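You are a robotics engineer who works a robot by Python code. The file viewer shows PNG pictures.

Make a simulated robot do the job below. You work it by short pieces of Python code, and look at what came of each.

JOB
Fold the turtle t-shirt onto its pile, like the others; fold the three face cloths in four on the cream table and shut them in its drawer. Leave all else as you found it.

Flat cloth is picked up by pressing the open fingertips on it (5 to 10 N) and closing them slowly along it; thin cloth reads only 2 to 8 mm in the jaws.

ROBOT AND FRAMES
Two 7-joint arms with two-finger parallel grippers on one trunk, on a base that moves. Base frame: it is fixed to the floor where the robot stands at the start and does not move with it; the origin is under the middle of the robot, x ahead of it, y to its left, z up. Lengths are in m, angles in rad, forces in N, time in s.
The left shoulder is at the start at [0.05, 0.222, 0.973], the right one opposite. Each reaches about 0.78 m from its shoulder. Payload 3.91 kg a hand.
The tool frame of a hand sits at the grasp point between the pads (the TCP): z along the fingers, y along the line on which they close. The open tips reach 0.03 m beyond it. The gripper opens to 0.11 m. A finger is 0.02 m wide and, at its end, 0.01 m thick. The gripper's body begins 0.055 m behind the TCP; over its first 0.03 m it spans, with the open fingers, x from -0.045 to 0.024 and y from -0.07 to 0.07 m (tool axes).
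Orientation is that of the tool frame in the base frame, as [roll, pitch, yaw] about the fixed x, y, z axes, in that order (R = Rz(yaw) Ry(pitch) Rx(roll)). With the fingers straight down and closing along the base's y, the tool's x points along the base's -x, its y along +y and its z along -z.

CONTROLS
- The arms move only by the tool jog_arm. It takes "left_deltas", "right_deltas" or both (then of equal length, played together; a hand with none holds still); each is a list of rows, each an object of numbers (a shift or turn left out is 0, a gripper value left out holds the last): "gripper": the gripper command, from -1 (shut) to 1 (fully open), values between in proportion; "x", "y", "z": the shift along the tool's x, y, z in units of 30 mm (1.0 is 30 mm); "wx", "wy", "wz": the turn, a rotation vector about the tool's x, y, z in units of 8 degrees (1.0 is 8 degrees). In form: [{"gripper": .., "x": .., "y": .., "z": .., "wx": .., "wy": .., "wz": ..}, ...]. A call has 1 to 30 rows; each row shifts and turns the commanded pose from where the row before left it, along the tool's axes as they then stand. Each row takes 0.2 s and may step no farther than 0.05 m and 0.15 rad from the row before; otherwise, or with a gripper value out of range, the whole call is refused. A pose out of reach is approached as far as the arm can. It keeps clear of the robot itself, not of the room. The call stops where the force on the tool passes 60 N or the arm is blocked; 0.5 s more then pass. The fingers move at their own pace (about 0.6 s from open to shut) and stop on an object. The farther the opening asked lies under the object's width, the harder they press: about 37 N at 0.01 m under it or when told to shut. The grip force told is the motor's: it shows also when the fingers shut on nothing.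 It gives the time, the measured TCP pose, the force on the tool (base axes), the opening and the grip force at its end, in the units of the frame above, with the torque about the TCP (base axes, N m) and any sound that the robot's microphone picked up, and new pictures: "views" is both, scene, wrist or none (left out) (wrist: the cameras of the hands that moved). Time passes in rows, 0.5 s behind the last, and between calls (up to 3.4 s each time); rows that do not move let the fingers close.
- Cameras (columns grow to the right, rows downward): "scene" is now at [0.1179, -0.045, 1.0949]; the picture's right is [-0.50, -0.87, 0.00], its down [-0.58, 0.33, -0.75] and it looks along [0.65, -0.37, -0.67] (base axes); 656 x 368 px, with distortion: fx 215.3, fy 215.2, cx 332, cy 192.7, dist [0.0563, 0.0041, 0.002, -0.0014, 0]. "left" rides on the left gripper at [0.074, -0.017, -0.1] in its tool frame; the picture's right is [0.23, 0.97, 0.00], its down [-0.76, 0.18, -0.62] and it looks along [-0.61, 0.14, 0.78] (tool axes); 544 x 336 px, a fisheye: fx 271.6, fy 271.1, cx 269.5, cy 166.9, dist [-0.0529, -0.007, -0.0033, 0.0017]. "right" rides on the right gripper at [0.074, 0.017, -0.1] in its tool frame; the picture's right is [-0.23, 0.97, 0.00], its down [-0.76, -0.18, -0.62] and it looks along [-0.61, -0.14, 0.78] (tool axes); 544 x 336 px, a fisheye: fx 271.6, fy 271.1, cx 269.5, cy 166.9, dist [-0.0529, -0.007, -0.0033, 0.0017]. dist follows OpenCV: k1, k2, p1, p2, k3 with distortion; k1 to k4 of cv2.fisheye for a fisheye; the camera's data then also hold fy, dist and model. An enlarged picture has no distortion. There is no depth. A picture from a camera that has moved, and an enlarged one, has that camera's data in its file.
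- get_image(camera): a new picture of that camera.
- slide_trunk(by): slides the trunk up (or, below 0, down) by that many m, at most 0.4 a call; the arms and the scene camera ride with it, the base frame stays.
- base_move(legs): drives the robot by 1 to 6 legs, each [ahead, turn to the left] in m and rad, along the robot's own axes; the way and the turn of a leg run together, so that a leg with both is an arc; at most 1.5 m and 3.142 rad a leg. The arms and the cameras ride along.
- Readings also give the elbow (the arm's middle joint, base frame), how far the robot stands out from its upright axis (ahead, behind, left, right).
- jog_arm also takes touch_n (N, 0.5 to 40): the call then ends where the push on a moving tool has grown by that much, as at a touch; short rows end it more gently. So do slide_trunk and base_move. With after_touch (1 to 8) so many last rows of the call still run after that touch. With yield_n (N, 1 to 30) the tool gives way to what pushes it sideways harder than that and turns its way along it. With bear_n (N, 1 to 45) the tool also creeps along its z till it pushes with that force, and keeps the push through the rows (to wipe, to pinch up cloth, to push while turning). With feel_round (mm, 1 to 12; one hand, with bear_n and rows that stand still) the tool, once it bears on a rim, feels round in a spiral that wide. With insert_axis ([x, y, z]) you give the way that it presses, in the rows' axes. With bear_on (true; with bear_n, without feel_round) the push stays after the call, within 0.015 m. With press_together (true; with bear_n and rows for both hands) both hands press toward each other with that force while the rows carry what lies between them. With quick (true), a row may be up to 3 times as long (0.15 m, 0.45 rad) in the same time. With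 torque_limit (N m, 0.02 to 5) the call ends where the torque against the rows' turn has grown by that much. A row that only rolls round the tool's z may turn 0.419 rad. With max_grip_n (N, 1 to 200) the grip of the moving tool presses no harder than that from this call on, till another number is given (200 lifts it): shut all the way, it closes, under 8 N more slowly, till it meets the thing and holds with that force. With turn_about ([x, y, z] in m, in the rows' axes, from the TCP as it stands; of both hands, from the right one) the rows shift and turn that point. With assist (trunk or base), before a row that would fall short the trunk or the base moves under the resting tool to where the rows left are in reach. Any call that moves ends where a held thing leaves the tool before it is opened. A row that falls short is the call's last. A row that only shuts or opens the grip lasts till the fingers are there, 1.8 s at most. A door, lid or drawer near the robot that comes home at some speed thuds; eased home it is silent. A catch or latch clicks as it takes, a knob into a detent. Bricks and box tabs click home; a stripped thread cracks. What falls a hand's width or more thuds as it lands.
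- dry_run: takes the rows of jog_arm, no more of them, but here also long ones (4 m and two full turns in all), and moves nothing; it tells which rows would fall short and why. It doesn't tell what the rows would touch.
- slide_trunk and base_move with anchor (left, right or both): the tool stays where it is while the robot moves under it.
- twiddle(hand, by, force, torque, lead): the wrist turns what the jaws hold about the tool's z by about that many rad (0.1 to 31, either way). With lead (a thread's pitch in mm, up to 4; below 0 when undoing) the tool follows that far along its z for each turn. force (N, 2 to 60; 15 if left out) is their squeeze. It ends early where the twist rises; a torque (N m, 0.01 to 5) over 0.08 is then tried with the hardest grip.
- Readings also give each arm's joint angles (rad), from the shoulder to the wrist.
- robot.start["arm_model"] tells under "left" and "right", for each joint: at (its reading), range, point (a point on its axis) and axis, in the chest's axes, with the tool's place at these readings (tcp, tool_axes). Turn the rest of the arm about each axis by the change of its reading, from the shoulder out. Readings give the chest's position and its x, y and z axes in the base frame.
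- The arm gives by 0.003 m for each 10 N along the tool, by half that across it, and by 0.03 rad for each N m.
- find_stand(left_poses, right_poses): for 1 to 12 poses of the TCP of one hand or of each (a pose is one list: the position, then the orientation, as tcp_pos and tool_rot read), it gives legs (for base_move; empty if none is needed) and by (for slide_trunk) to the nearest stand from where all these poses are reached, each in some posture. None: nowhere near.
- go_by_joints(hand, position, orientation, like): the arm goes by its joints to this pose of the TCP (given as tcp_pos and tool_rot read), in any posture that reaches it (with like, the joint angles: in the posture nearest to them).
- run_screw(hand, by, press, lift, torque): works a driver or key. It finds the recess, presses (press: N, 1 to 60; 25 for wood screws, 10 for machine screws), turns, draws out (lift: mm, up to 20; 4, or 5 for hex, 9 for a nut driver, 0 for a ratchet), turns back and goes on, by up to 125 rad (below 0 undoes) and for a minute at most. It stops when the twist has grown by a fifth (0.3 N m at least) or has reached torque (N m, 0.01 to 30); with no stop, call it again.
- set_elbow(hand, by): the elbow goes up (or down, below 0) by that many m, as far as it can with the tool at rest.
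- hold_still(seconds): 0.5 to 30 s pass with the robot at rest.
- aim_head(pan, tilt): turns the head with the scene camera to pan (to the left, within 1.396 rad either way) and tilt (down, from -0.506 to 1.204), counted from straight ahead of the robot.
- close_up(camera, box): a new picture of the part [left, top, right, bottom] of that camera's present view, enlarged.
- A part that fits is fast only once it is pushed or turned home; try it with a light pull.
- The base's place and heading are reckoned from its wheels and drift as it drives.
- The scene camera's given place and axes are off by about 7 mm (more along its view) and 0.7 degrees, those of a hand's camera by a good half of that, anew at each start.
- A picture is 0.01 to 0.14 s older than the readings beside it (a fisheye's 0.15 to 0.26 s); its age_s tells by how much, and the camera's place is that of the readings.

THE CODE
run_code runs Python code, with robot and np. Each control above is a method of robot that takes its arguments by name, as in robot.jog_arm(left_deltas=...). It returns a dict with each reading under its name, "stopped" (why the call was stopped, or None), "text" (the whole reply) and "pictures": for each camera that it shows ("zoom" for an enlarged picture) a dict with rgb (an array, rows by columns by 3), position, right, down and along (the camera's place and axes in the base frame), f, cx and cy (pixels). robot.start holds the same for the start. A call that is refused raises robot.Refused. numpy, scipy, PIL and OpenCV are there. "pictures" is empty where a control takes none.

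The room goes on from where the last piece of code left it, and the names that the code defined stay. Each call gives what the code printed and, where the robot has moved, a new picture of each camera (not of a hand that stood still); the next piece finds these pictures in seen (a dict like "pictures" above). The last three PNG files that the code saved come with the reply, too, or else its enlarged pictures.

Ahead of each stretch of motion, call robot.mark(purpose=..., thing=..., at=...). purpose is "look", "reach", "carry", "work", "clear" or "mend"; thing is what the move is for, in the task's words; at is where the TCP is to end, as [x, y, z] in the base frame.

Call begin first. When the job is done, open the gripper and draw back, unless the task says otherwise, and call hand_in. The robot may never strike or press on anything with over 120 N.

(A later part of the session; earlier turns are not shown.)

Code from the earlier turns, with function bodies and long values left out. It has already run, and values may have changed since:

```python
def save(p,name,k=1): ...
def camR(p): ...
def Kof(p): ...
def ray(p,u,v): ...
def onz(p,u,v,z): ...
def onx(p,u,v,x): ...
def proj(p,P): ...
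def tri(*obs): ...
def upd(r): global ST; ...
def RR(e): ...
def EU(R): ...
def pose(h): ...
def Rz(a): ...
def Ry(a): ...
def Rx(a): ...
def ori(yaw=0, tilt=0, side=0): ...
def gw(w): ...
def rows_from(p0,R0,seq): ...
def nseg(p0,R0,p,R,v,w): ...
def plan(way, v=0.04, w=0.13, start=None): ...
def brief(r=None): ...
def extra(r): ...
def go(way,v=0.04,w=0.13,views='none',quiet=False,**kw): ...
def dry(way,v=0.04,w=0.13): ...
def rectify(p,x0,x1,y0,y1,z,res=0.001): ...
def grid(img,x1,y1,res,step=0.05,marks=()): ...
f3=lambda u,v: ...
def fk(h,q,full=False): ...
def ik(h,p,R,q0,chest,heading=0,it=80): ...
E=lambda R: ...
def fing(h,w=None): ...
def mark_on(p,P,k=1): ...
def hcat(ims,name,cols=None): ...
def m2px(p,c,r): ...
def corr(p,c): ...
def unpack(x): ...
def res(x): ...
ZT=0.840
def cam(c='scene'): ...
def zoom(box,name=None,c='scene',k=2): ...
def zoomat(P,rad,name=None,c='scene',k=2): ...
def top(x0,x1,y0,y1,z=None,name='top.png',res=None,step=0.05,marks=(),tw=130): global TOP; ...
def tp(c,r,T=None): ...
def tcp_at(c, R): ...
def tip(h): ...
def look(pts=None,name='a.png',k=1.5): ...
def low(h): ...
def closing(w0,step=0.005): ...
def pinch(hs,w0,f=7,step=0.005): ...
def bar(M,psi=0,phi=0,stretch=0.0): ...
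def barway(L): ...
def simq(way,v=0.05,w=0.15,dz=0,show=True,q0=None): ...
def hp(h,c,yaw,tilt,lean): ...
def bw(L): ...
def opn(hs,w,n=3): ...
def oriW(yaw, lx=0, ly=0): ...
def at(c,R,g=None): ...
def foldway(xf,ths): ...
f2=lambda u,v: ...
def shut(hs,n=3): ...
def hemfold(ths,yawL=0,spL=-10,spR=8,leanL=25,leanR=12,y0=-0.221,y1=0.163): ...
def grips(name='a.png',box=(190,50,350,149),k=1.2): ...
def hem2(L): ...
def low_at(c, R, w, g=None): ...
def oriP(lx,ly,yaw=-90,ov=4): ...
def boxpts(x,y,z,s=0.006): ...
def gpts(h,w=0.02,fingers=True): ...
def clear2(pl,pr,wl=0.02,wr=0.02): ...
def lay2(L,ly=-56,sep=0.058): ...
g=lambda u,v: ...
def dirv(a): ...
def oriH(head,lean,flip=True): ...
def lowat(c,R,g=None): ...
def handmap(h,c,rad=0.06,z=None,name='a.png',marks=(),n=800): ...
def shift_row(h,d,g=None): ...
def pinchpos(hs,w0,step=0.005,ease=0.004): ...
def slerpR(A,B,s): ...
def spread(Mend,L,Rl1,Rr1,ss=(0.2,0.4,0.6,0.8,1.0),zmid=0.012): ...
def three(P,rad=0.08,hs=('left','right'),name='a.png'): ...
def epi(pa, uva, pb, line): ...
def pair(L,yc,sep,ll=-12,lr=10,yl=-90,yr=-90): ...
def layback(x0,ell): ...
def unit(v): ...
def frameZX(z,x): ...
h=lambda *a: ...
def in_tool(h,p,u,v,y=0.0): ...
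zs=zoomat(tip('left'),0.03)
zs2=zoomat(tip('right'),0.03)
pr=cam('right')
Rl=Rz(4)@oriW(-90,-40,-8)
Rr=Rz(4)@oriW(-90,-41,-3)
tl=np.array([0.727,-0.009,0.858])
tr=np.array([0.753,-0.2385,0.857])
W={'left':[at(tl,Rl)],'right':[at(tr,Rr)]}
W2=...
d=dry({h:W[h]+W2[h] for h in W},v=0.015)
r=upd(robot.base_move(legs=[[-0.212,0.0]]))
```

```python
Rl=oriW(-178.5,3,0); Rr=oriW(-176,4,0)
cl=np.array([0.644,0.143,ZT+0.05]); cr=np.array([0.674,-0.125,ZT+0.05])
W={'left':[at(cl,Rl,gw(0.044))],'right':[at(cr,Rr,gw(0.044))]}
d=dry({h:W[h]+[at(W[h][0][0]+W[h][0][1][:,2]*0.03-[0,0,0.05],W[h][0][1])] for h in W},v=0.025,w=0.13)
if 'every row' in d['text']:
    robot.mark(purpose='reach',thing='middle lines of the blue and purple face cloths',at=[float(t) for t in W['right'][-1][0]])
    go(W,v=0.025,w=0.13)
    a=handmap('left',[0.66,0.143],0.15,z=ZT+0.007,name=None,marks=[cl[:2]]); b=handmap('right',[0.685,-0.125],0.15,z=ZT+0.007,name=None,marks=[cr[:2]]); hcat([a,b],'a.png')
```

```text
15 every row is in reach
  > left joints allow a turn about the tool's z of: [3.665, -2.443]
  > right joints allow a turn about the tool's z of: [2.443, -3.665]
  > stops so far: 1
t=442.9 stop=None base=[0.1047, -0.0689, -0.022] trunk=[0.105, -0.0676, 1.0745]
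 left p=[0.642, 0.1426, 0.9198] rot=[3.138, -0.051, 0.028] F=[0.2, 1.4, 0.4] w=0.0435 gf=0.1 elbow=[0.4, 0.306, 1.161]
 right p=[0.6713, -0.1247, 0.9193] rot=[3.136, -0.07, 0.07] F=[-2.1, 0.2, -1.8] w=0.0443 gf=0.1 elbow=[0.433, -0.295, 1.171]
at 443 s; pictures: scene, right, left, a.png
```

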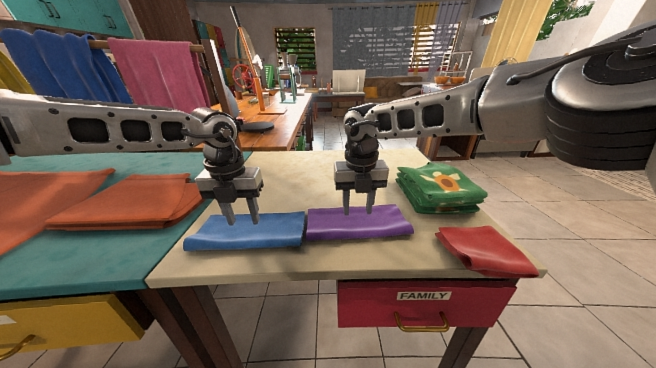

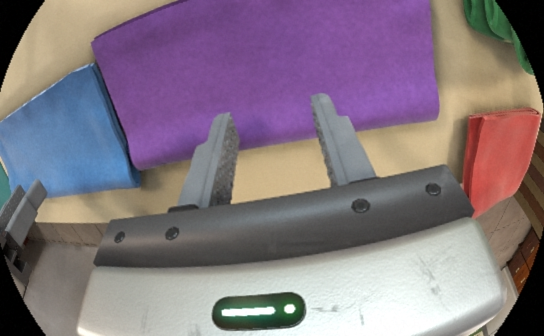

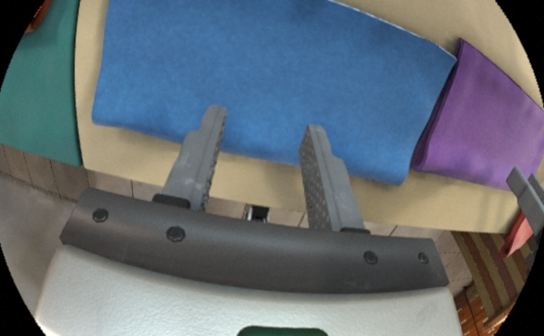

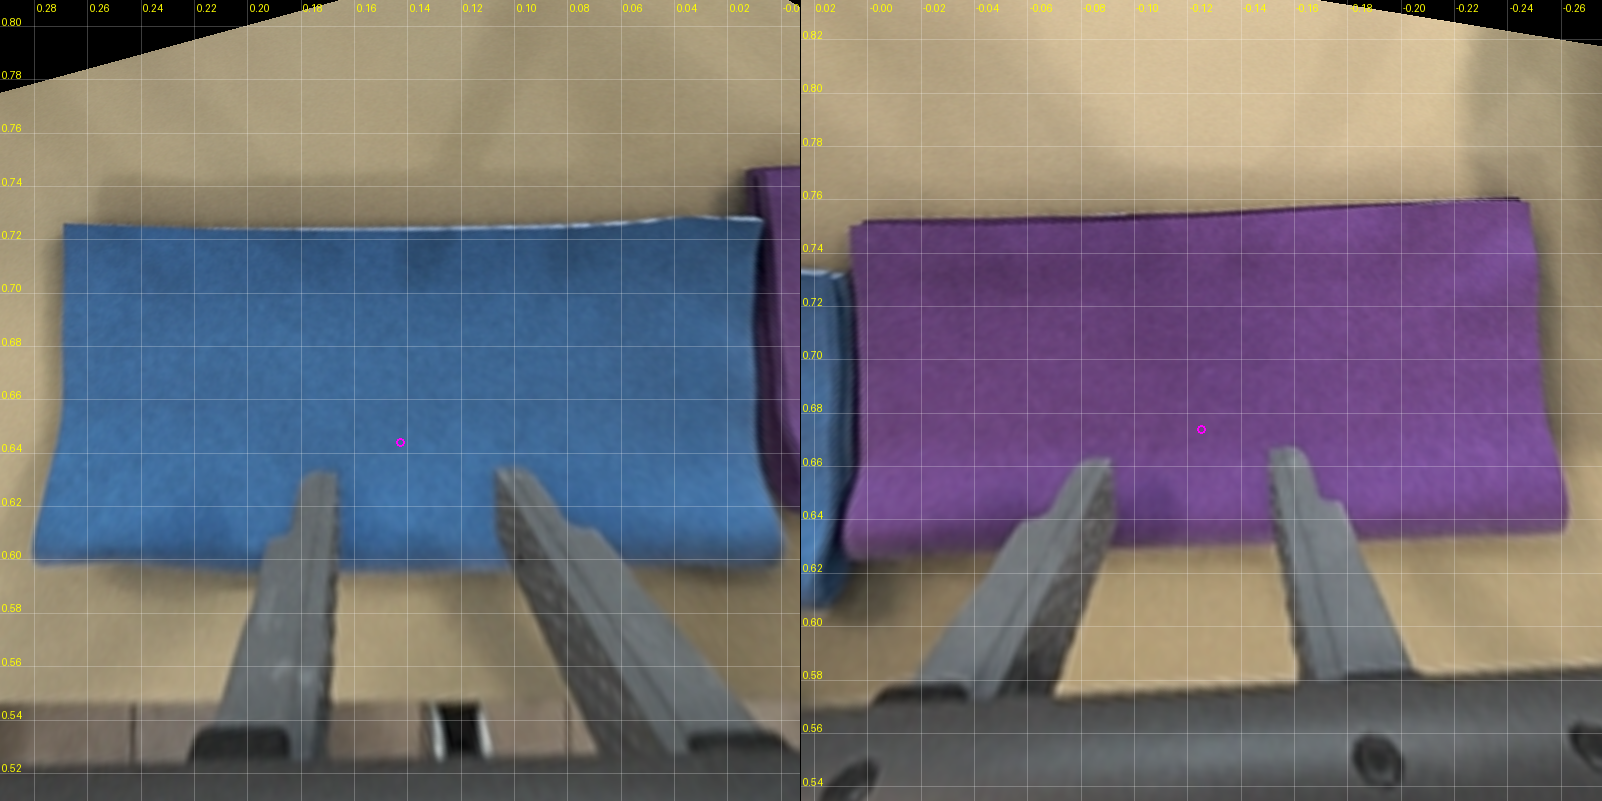

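```python
Rl=oriW(-179.5,1,0); Rr=oriW(-177,1.5,0)
cl=np.array([0.650,0.1395,ZT+0.007]); cr=np.array([0.680,-0.1245,ZT+0.007])
W={'left':[at(cl,Rl)],'right':[at(cr,Rr)]}
d=dry(W,v=0.012)
if 'every row' in d['text']:
    go(W,v=0.012)
    robot.mark(purpose='work',thing='pinch the blue and purple face cloths on their middle lines',at=[float(t) for t in W['right'][-1][0]])
    pinch(['left','right'],0.044,f=6); look(name='b.png'); zoomat([0.66,0.01,0.86],0.2,'a.png')
```

```text
4 every row is in reach
  > left joints allow a turn about the tool's z of: [3.665, -2.443]
  > right joints allow a turn about the tool's z of: [2.443, -3.665]
  > stops so far: 1
t=444.9 stop=None base=[0.1047, -0.0689, -0.022] trunk=[0.1047, -0.0675, 1.0739]
 left p=[0.6489, 0.1401, 0.8778] rot=[3.142, -0.021, 0.005] F=[0.3, 3.3, 4.4] w=0.0435 gf=0.1 elbow=[0.413, 0.295, 1.142]
 right p=[0.6801, -0.1251, 0.878] rot=[3.14, -0.028, 0.051] F=[-3.0, 1.9, 0.6] w=0.0443 gf=0.0 elbow=[0.443, -0.282, 1.137]
  > left joints allow a turn about the tool's z of: [3.665, -2.443]
  > right joints allow a turn about the tool's z of: [2.443, -3.665]
  > stops so far: 1
t=458.1 stop=None base=[0.1047, -0.0689, -0.022] trunk=[0.1043, -0.0676, 1.074]
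 left p=[0.6491, 0.1395, 0.8773] rot=[-3.14, -0.019, 0.003] F=[0.4, 1.1, 6.1] w=0.0086 gf=15.0 elbow=[0.414, 0.293, 1.141]
 right p=[0.6807, -0.125, 0.8757] rot=[-3.14, -0.03, 0.049] F=[-2.2, 0.7, 6.0] w=0.0089 gf=18.9 elbow=[0.443, -0.282, 1.135]
left low [0.6487 0.1395 0.8473]
right low [ 0.68   -0.125   0.8457]
at 458 s; pictures: scene, right, left, b.png, a.png
```

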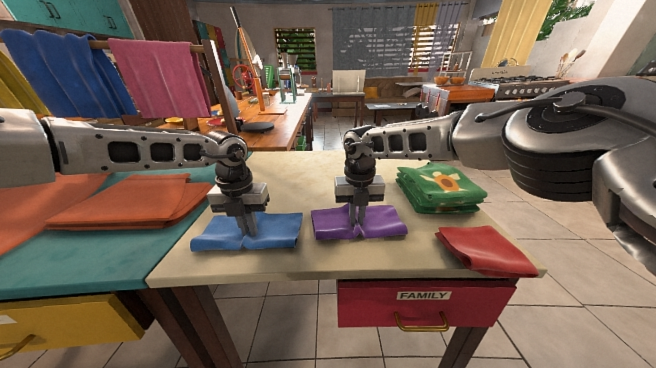

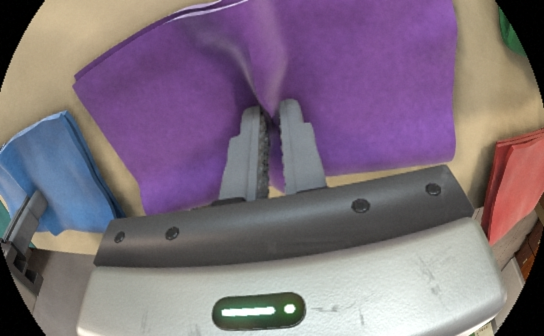

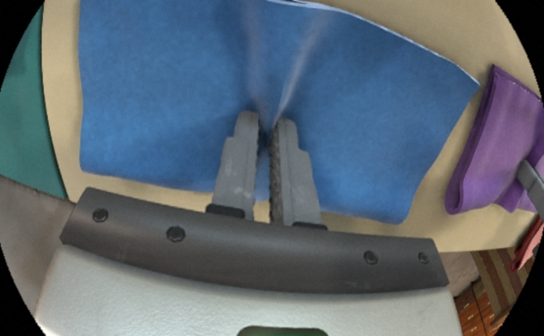

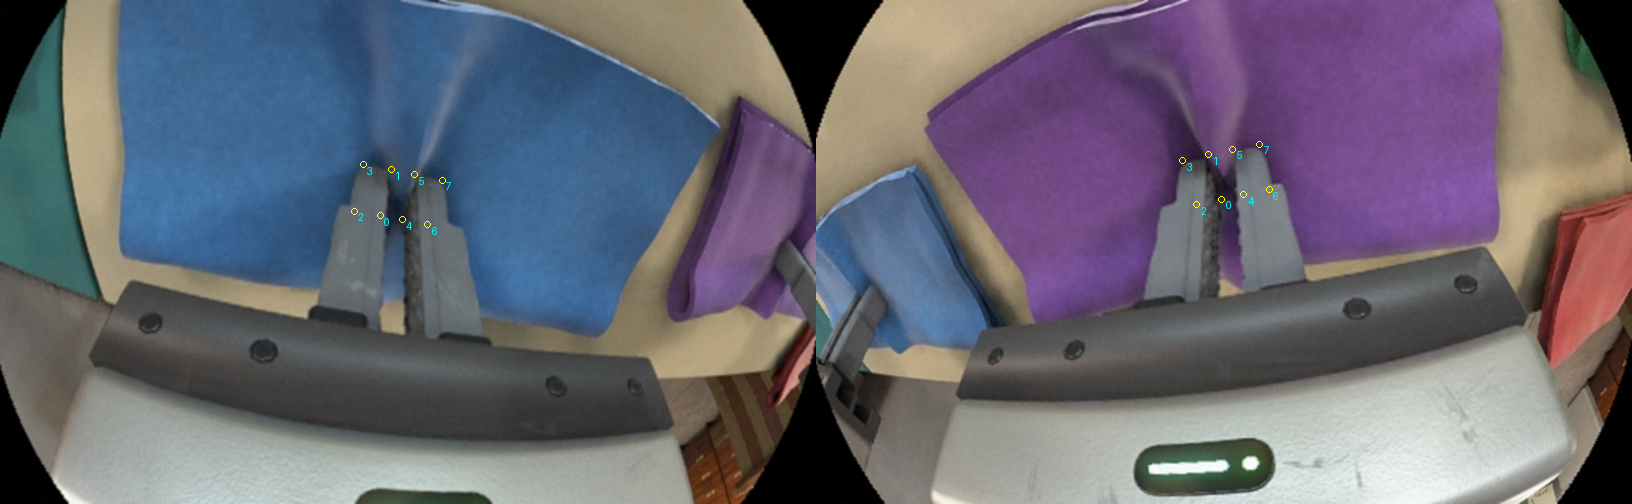

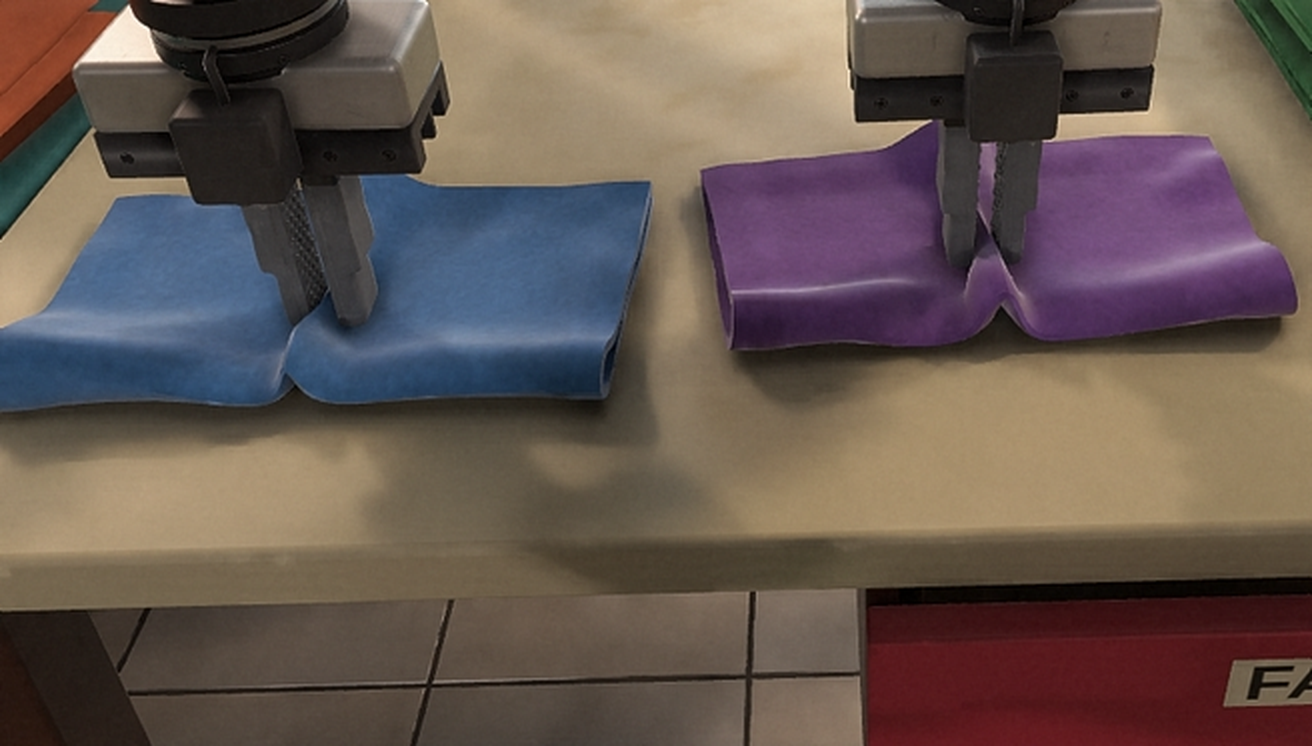

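```python
def fold2(h,yaw,yy):
    t=tip(h); y0=-180
    return [at([t[0]-0.002,t[1],0.92],oriW(y0,4,0)),at([0.66,(t[1]+yy)/2,0.99],oriW(y0+(yaw-y0)*0.25,12,0)),at([0.675,yy,0.995],oriW(y0+(yaw-y0)*0.7,30,0)),at([0.685,yy,0.985],oriW(yaw,48,0))]
def lay2(yaw,yy,xe=0.527):
    return [at([xe+0.13,yy,0.952],oriW(yaw,52,0)),at([xe+0.085,yy,0.91],oriW(yaw,55,0)),at([xe+0.04,yy,0.875],oriW(yaw,57,0)),at([xe,yy,0.853],oriW(yaw,58,0))]
for yl,yr in[(-90,-90),(-270,-90),(-90,-270),(-270,-270)]:
    W={'left':fold2('left',yl,0.12)+lay2(yl,0.12)+[at([0.495,0.12,0.865],oriW(yl,58,0))],'right':fold2('right',yr,-0.16)+lay2(yr,-0.16)+[at([0.495,-0.16,0.865],oriW(yr,58,0))]}
    print(yl,yr,min(clear2(a,b)[0] for a,b in zip(W['left'],W['right']))); d=dry(W,v=0.05,w=0.15)
```

```text
-90 -90 0.1114
22 left hand would fall short: row 20, 21, 22 (row 20: joint 5, 7 at its end (1 is at the shoulder); short by 0.011 m and 0.017 rad; the last pose is in reach with the trunk moved by 0.1 m; with assist the robot looks for a place from which the rows are in reach)
-270 -90 0.07
22 left hand would fall short: row 21, 22 (row 21: joint 3, 5 at its end (1 is at the shoulder); short by 0.04 m and 0.017 rad; the last pose is in reach with the trunk moved by 0.1 m; with assist the robot looks for a place from which the rows are in reach)
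-90 -270 0.1084
22 left hand would fall short: row 20, 21, 22 (row 20: joint 5, 7 at its end (1 is at the shoulder); short by 0.011 m and 0.017 rad; the last pose is in reach with the trunk moved by 0.1 m; with assist the robot looks for a place from which the rows are in reach)
right hand would fall short: row 20, 21 (row 20: joint 5, 7 at its end (1 is at the shoulder); short by 0.021 m and 0.017 rad; another posture of the arm reaches the last pose; with assist the robot looks for a place from which the rows are in reach)
-270 -270 0.1114
22 left hand would fall short: row 21, 22 (row 21: joint 3, 5 at its end (1 is at the shoulder); short by 0.04 m and 0.017 rad; the last pose is in reach with the trunk moved by 0.1 m; with assist the robot looks for a place from which the rows are in reach)
right hand would fall short: row 20, 21 (row 20: joint 5, 7 at its end (1 is at the shoulder); short by 0.021 m and 0.017 rad; another posture of the arm reaches the last pose; with assist the robot looks for a place from which the rows are in reach)
at 458 s; pictures: scene
```

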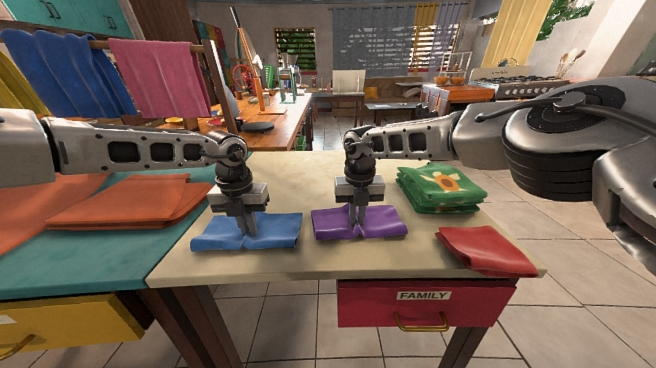

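```python
W={'left':fold2('left',-90,0.12),'right':fold2('right',-90,-0.16)}
d=dry(W,v=[0.015,0.02,0.03,0.03],w=0.11)
if 'every row' in d['text']:
    robot.mark(purpose='work',thing='second fold of the blue and purple face cloths',at=[float(t) for t in W['right'][-1][0]])
    go(W,v=[0.015,0.02,0.03,0.03],w=0.11)
    look(name='b.png'); zoomat([0.68,-0.02,0.92],0.22,'a.png')
```

```text
23 every row is in reach
  > left joints allow a turn about the tool's z of: [6.109, -0.175]
  > right joints allow a turn about the tool's z of: [3.84, -3.142]
  > stops so far: 1
t=463.2 stop=None base=[0.1047, -0.0689, -0.022] trunk=[0.1051, -0.0675, 1.0751]
 left p=[0.6635, 0.1201, 1.0022] rot=[2.306, 0.004, 1.578] F=[-1.2, 1.9, 2.9] w=0.0076 gf=10.5 elbow=[0.358, 0.353, 1.173]
 right p=[0.6628, -0.1591, 1.0031] rot=[2.304, 0.004, 1.573] F=[-3.6, -1.0, 0.8] w=0.0078 gf=14.1 elbow=[0.381, -0.386, 1.239]
at 464 s; pictures: scene, right, left, b.png, a.png
```

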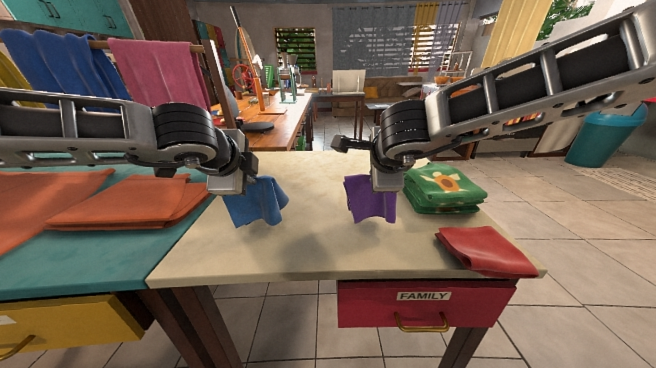

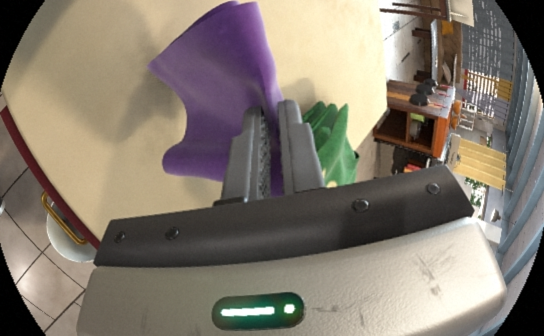

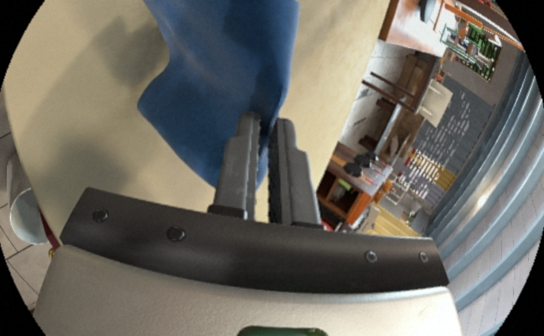

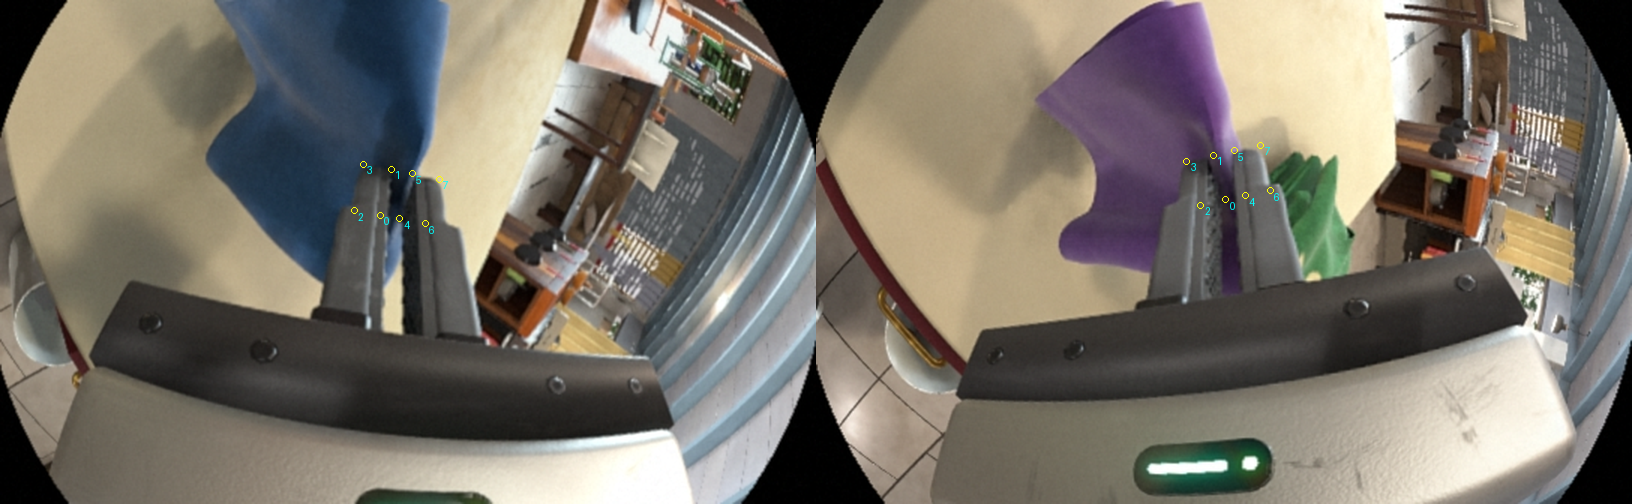

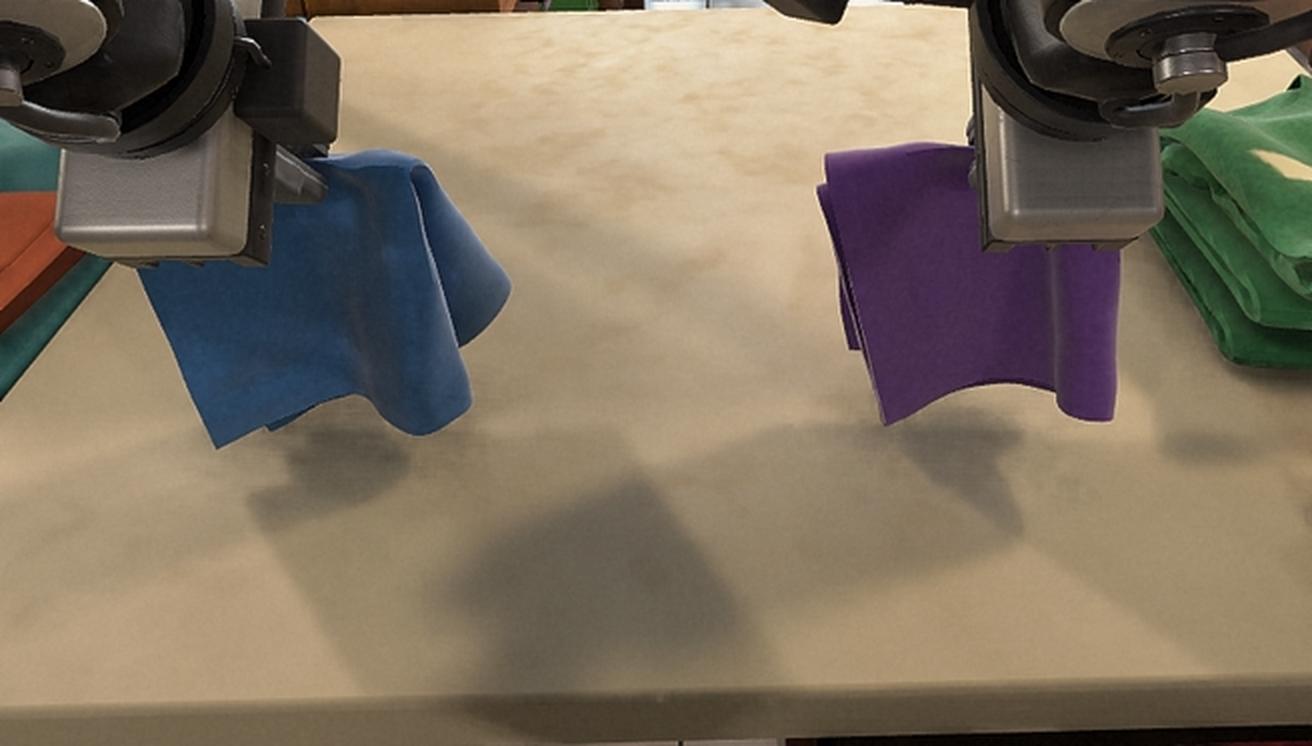

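```python
zs=zoomat([0.68,-0.02,0.92],0.22); pl,pr=cam('left'),cam('right')
print(tri((zs,886/2,425/2),(pr,(1036-816)/1.5,100/1.5)), tri((zs,1090/2,420/2),(pr,(1060-816)/1.5,245/1.5)), tri((zs,420/2,435/2),(pl,207/1.5,157/1.5)))
print(tip('left'),tip('right'))
robot.mark(purpose='work',thing='step back to lay the face cloths',at=[float(t) for t in pose('right')[0]])
r=upd(robot.base_move(legs=[[-0.16,0.0]],anchor='both')); brief(r); extra(r)
top(0.46,0.82,-0.52,0.34,z=ZT,step=0.02); look(name='b.png')
```

```text
(array([ 0.6739, -0.1215,  0.8557]), [0.0003, 0.0003]) (array([ 0.642 , -0.1998,  0.8815]), [0.0024, 0.0024]) (array([0.6658, 0.0854, 0.8607]), [0.0001, 0.0001])
[0.6858 0.1202 0.9821] [ 0.6851 -0.1591  0.983 ]
t=467.9 stop=None base=[-0.0539, -0.0661, -0.017] trunk=[-0.056, -0.0656, 1.0751]
 left p=[0.6616, 0.1201, 1.0024] rot=[2.307, 0.002, 1.574] F=[-1.8, 2.8, 2.1] w=0.0076 gf=10.8 elbow=[0.268, 0.26, 1.143]
 right p=[0.6622, -0.1596, 1.0025] rot=[2.306, 0.003, 1.571] F=[-2.7, -0.2, 0.5] w=0.0078 gf=14.4 elbow=[0.276, -0.31, 1.158]
  > stops so far: 1
top: x=0.8200-row*0.000662, y=0.3400-col*0.000662
at 469 s; pictures: scene, top.png, b.png
```

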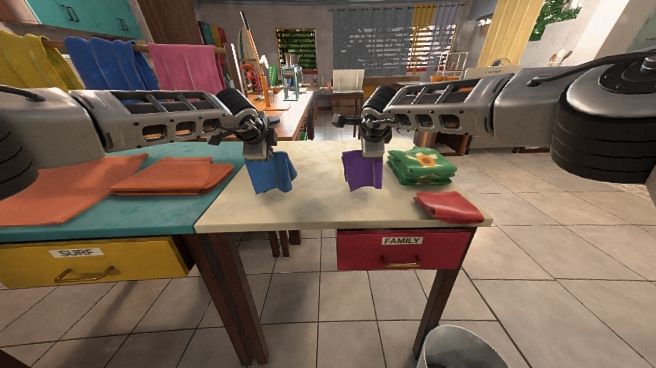

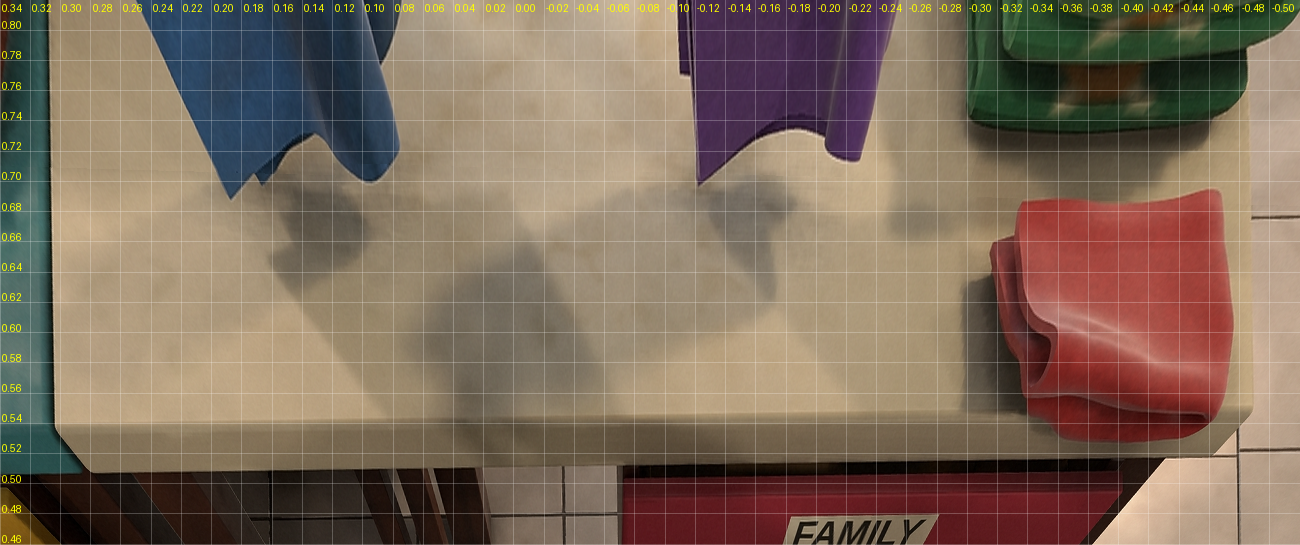

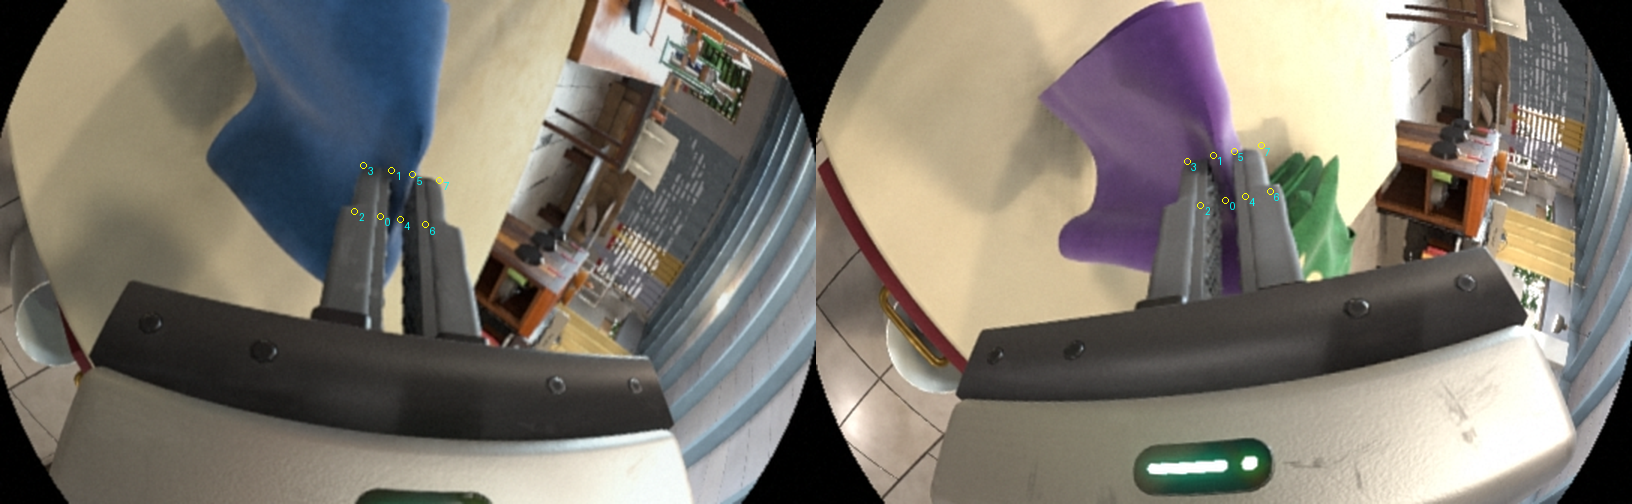

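```python
pl,pr=cam('left'),cam('right')
print(onz(pr,(850-816)/1.5,213/1.5,ZT-0.003),onz(pr,(940-816)/1.5,328/1.5,ZT-0.003),onz(pl,40/1.5,250/1.5,ZT-0.003),onz(pl,15/1.5,165/1.5,ZT-0.003))
def lay3(yy,xe):
    return [at([x,yy,z],oriW(-90,l,0)) for x,z,l in[(0.715,0.975,56),(0.70,0.951,58),(0.665,0.926,58),(0.62,0.896,58),(0.572,0.871,58),(xe,0.855,58)]]
W={'left':lay3(0.12,0.526),'right':lay3(-0.17,0.529)}
d=dry({h:W[h]+[(W[h][-1][0]+[-0.04,0,0.015],W[h][-1][1])] for h in W},v=0.016)
if 'every row' in d['text']:
    robot.mark(purpose='work',thing='lay the blue and purple face cloths in four on the table',at=[float(t) for t in W['right'][-1][0]])
    go(W,v=0.016); look(name='b.png'); zoomat([0.58,-0.02,0.86],0.22,'a.png')
```

```text
[ 0.541  -0.1121  0.837 ] [ 0.5465 -0.2107  0.837 ] [0.5449 0.0519 0.837 ] [0.5435 0.1105 0.837 ]
22 every row is in reach
  > left joints allow a turn about the tool's z of: [6.283, -0.175]
  > right joints allow a turn about the tool's z of: [3.142, -3.665]
  > stops so far: 1
t=472.9 stop=None base=[-0.054, -0.0661, -0.017] trunk=[-0.0563, -0.0656, 1.0749]
 left p=[0.5001, 0.1202, 0.8712] rot=[2.129, 0.002, 1.576] F=[-2.1, 1.4, 2.5] w=0.0073 gf=10.7 elbow=[0.192, 0.367, 0.994]
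 right p=[0.5027, -0.1706, 0.8709] rot=[2.129, -0.002, 1.572] F=[-1.9, -0.1, 1.0] w=0.0076 gf=13.5 elbow=[0.262, -0.4, 1.129]
at 473 s; pictures: scene, right, left, b.png, a.png
```

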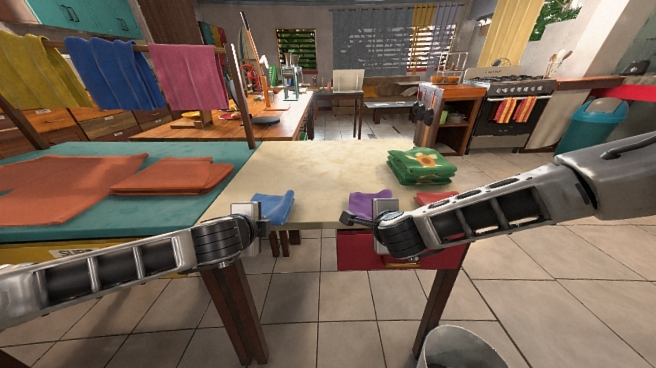

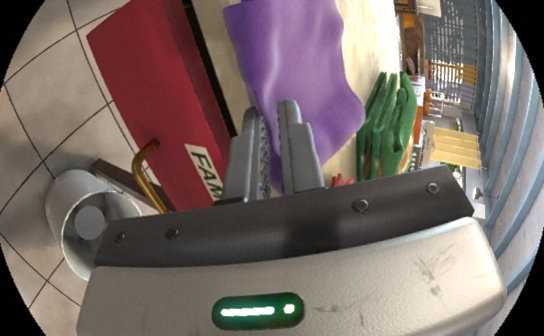

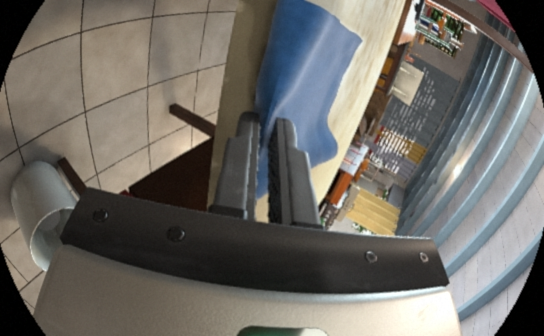

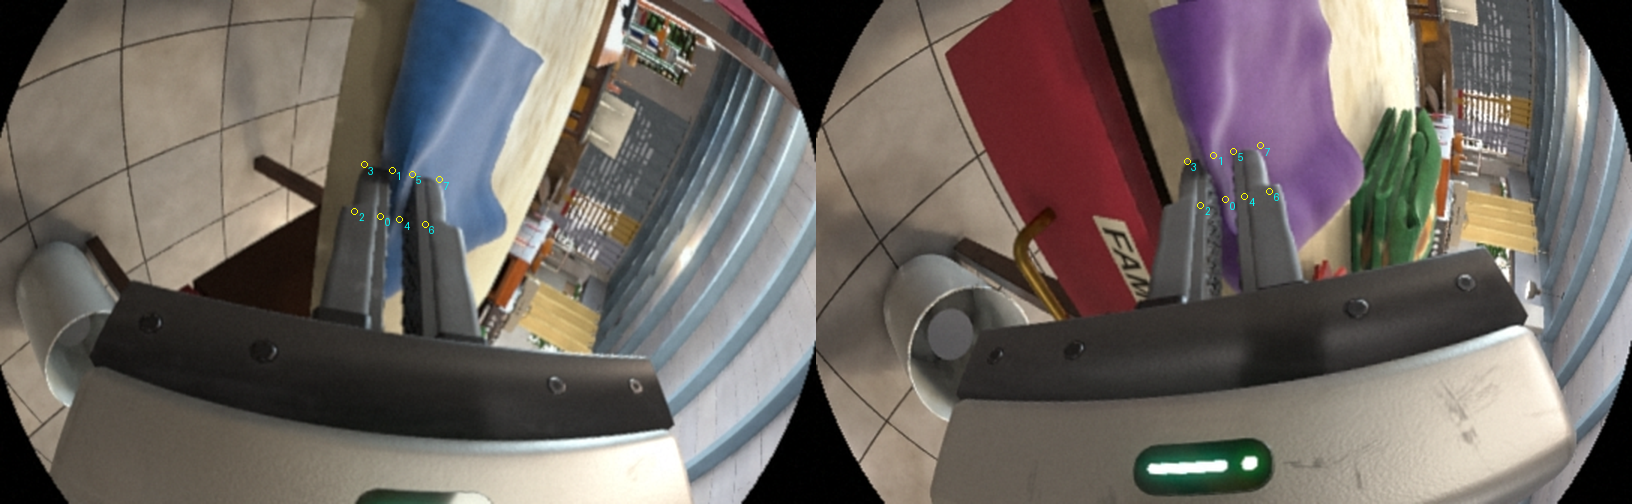

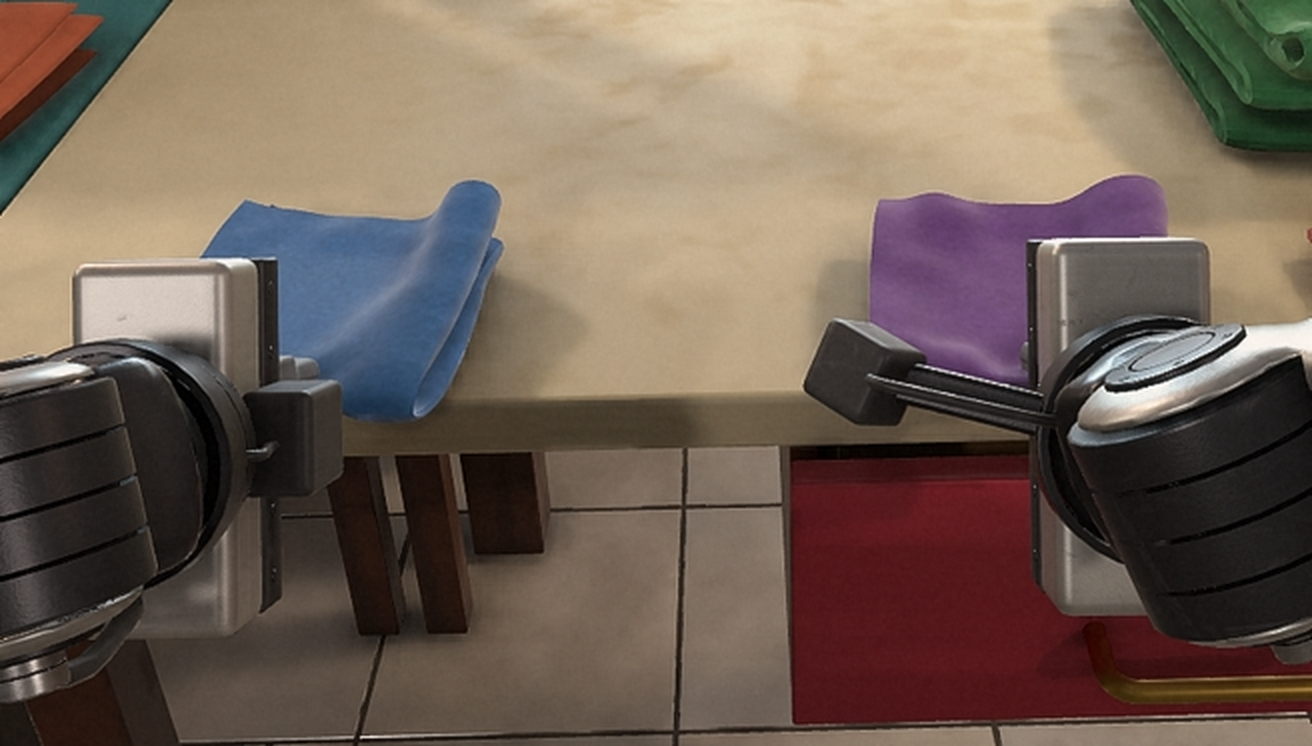

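```python
W={h:[at(tip(h)+[-0.032,0,0.011],pose(h)[1])] for h in('left','right')}
W['left'].append(at(tip('left')+[-0.06,0.01,0.03],oriW(-90,52,0),gw(0.04))); W['right'].append(at(tip('right')+[-0.07,-0.04,0.0],oriW(-90,52,0),gw(0.036)))
d=dry(W,v=0.015)
robot.mark(purpose='clear',thing='blue and purple face cloths',at=[float(t) for t in W['right'][-1][0]])
opn(['left','right'],0.024,3); go(W,v=[0.012,0.02])
look(name='b.png'); zs=zoomat([0.58,-0.1,0.84],0.3,'a.png')
```

```text
7 every row is in reach
  > left joints allow a turn about the tool's z of: [6.283, -0.698]
  > right joints allow a turn about the tool's z of: [3.316, -3.665]
  > stops so far: 1
t=476.2 stop=None base=[-0.054, -0.0661, -0.017] trunk=[-0.0562, -0.0654, 1.0758]
 left p=[0.4414, 0.1307, 0.9038] rot=[2.231, 0.003, 1.567] F=[-1.7, 1.2, 2.0] w=0.0405 gf=0.1 elbow=[0.17, 0.393, 1.022]
 right p=[0.4342, -0.2103, 0.8739] rot=[2.232, 0.002, 1.571] F=[-3.0, 2.8, -0.3] w=0.0354 gf=0.1 elbow=[0.231, -0.454, 1.136]
at 476 s; pictures: scene, right, left, b.png, a.png
```

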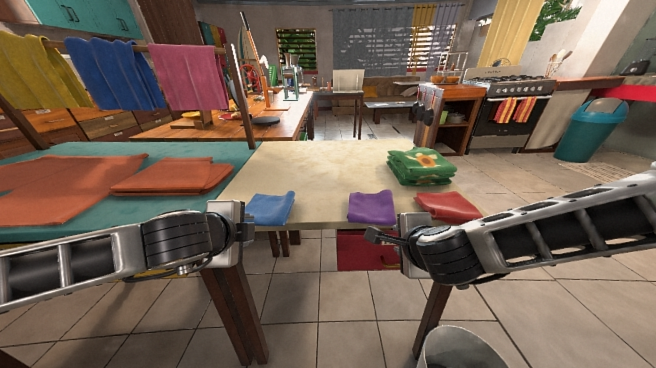

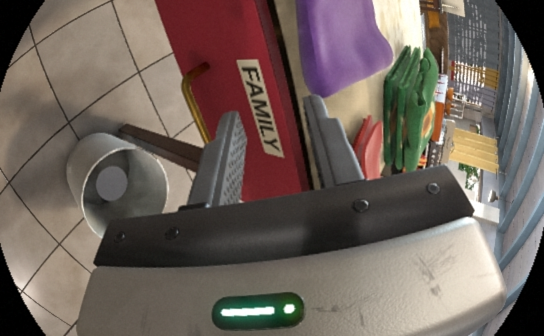

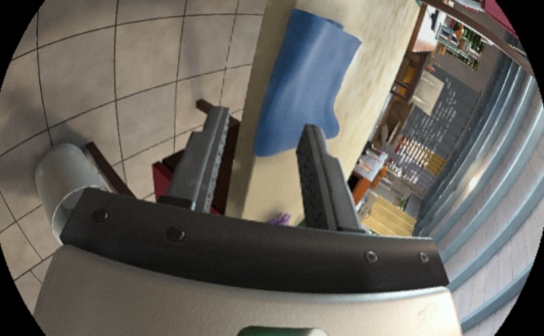

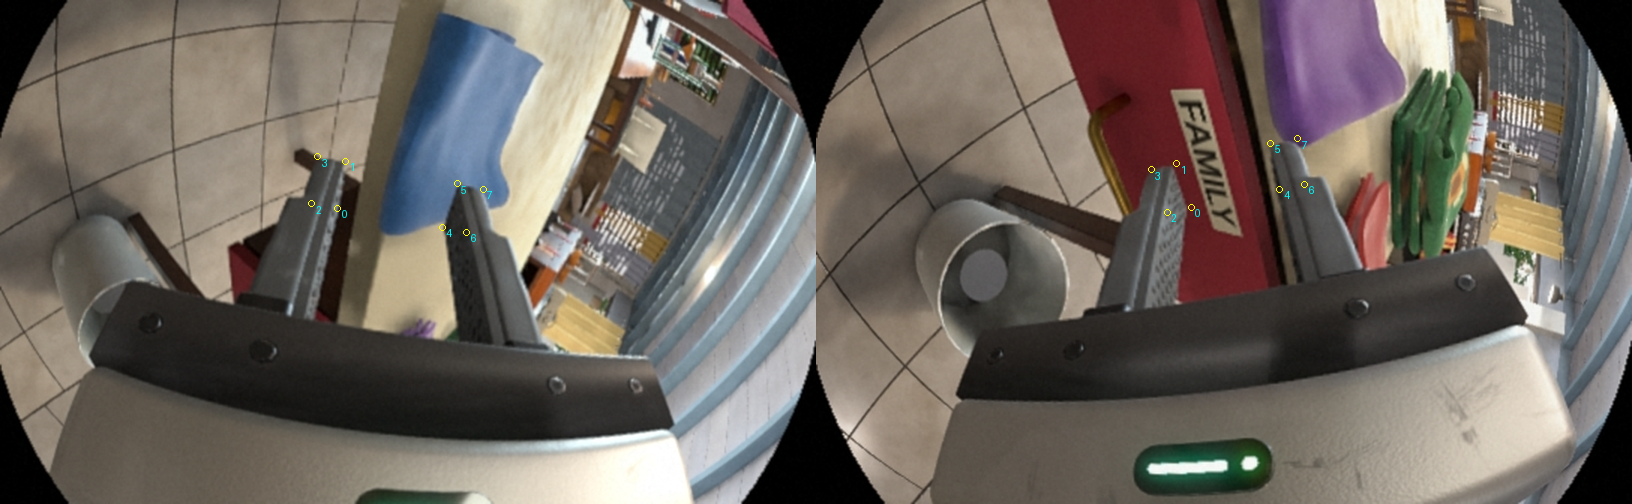

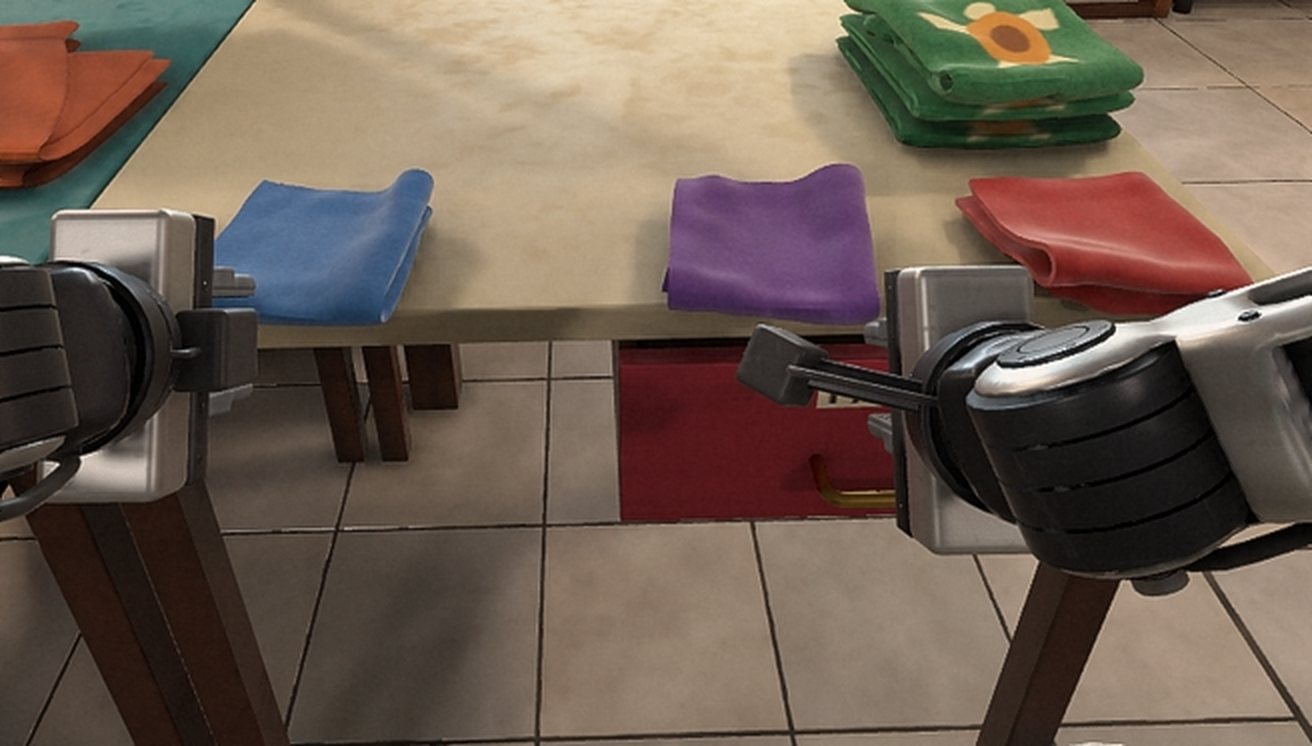

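```python
z1=zoomat([0.585,0.13,0.85],0.075); z2=zoomat([0.585,-0.165,0.85],0.075); z3=zoomat([0.585,-0.39,0.85],0.075)
z4=zoom([240,0,380,100],c='left'); 
hcat([mark_on(z,[[0,0,0]]) for z in(z1,z2,z3,z4)],'a.png',2)
zs=zoomat([0.50,-0.22,0.72],0.06); zr=zoom([160,45,260,150],c='right'); hcat([mark_on(z,[[0.489,-0.207,0.72],[0.489,-0.254,0.72],[0.525,-0.207,0.72]]) for z in(zs,zr)],'b.png')
```

```text
at 476 s; pictures: a.png, b.png
```

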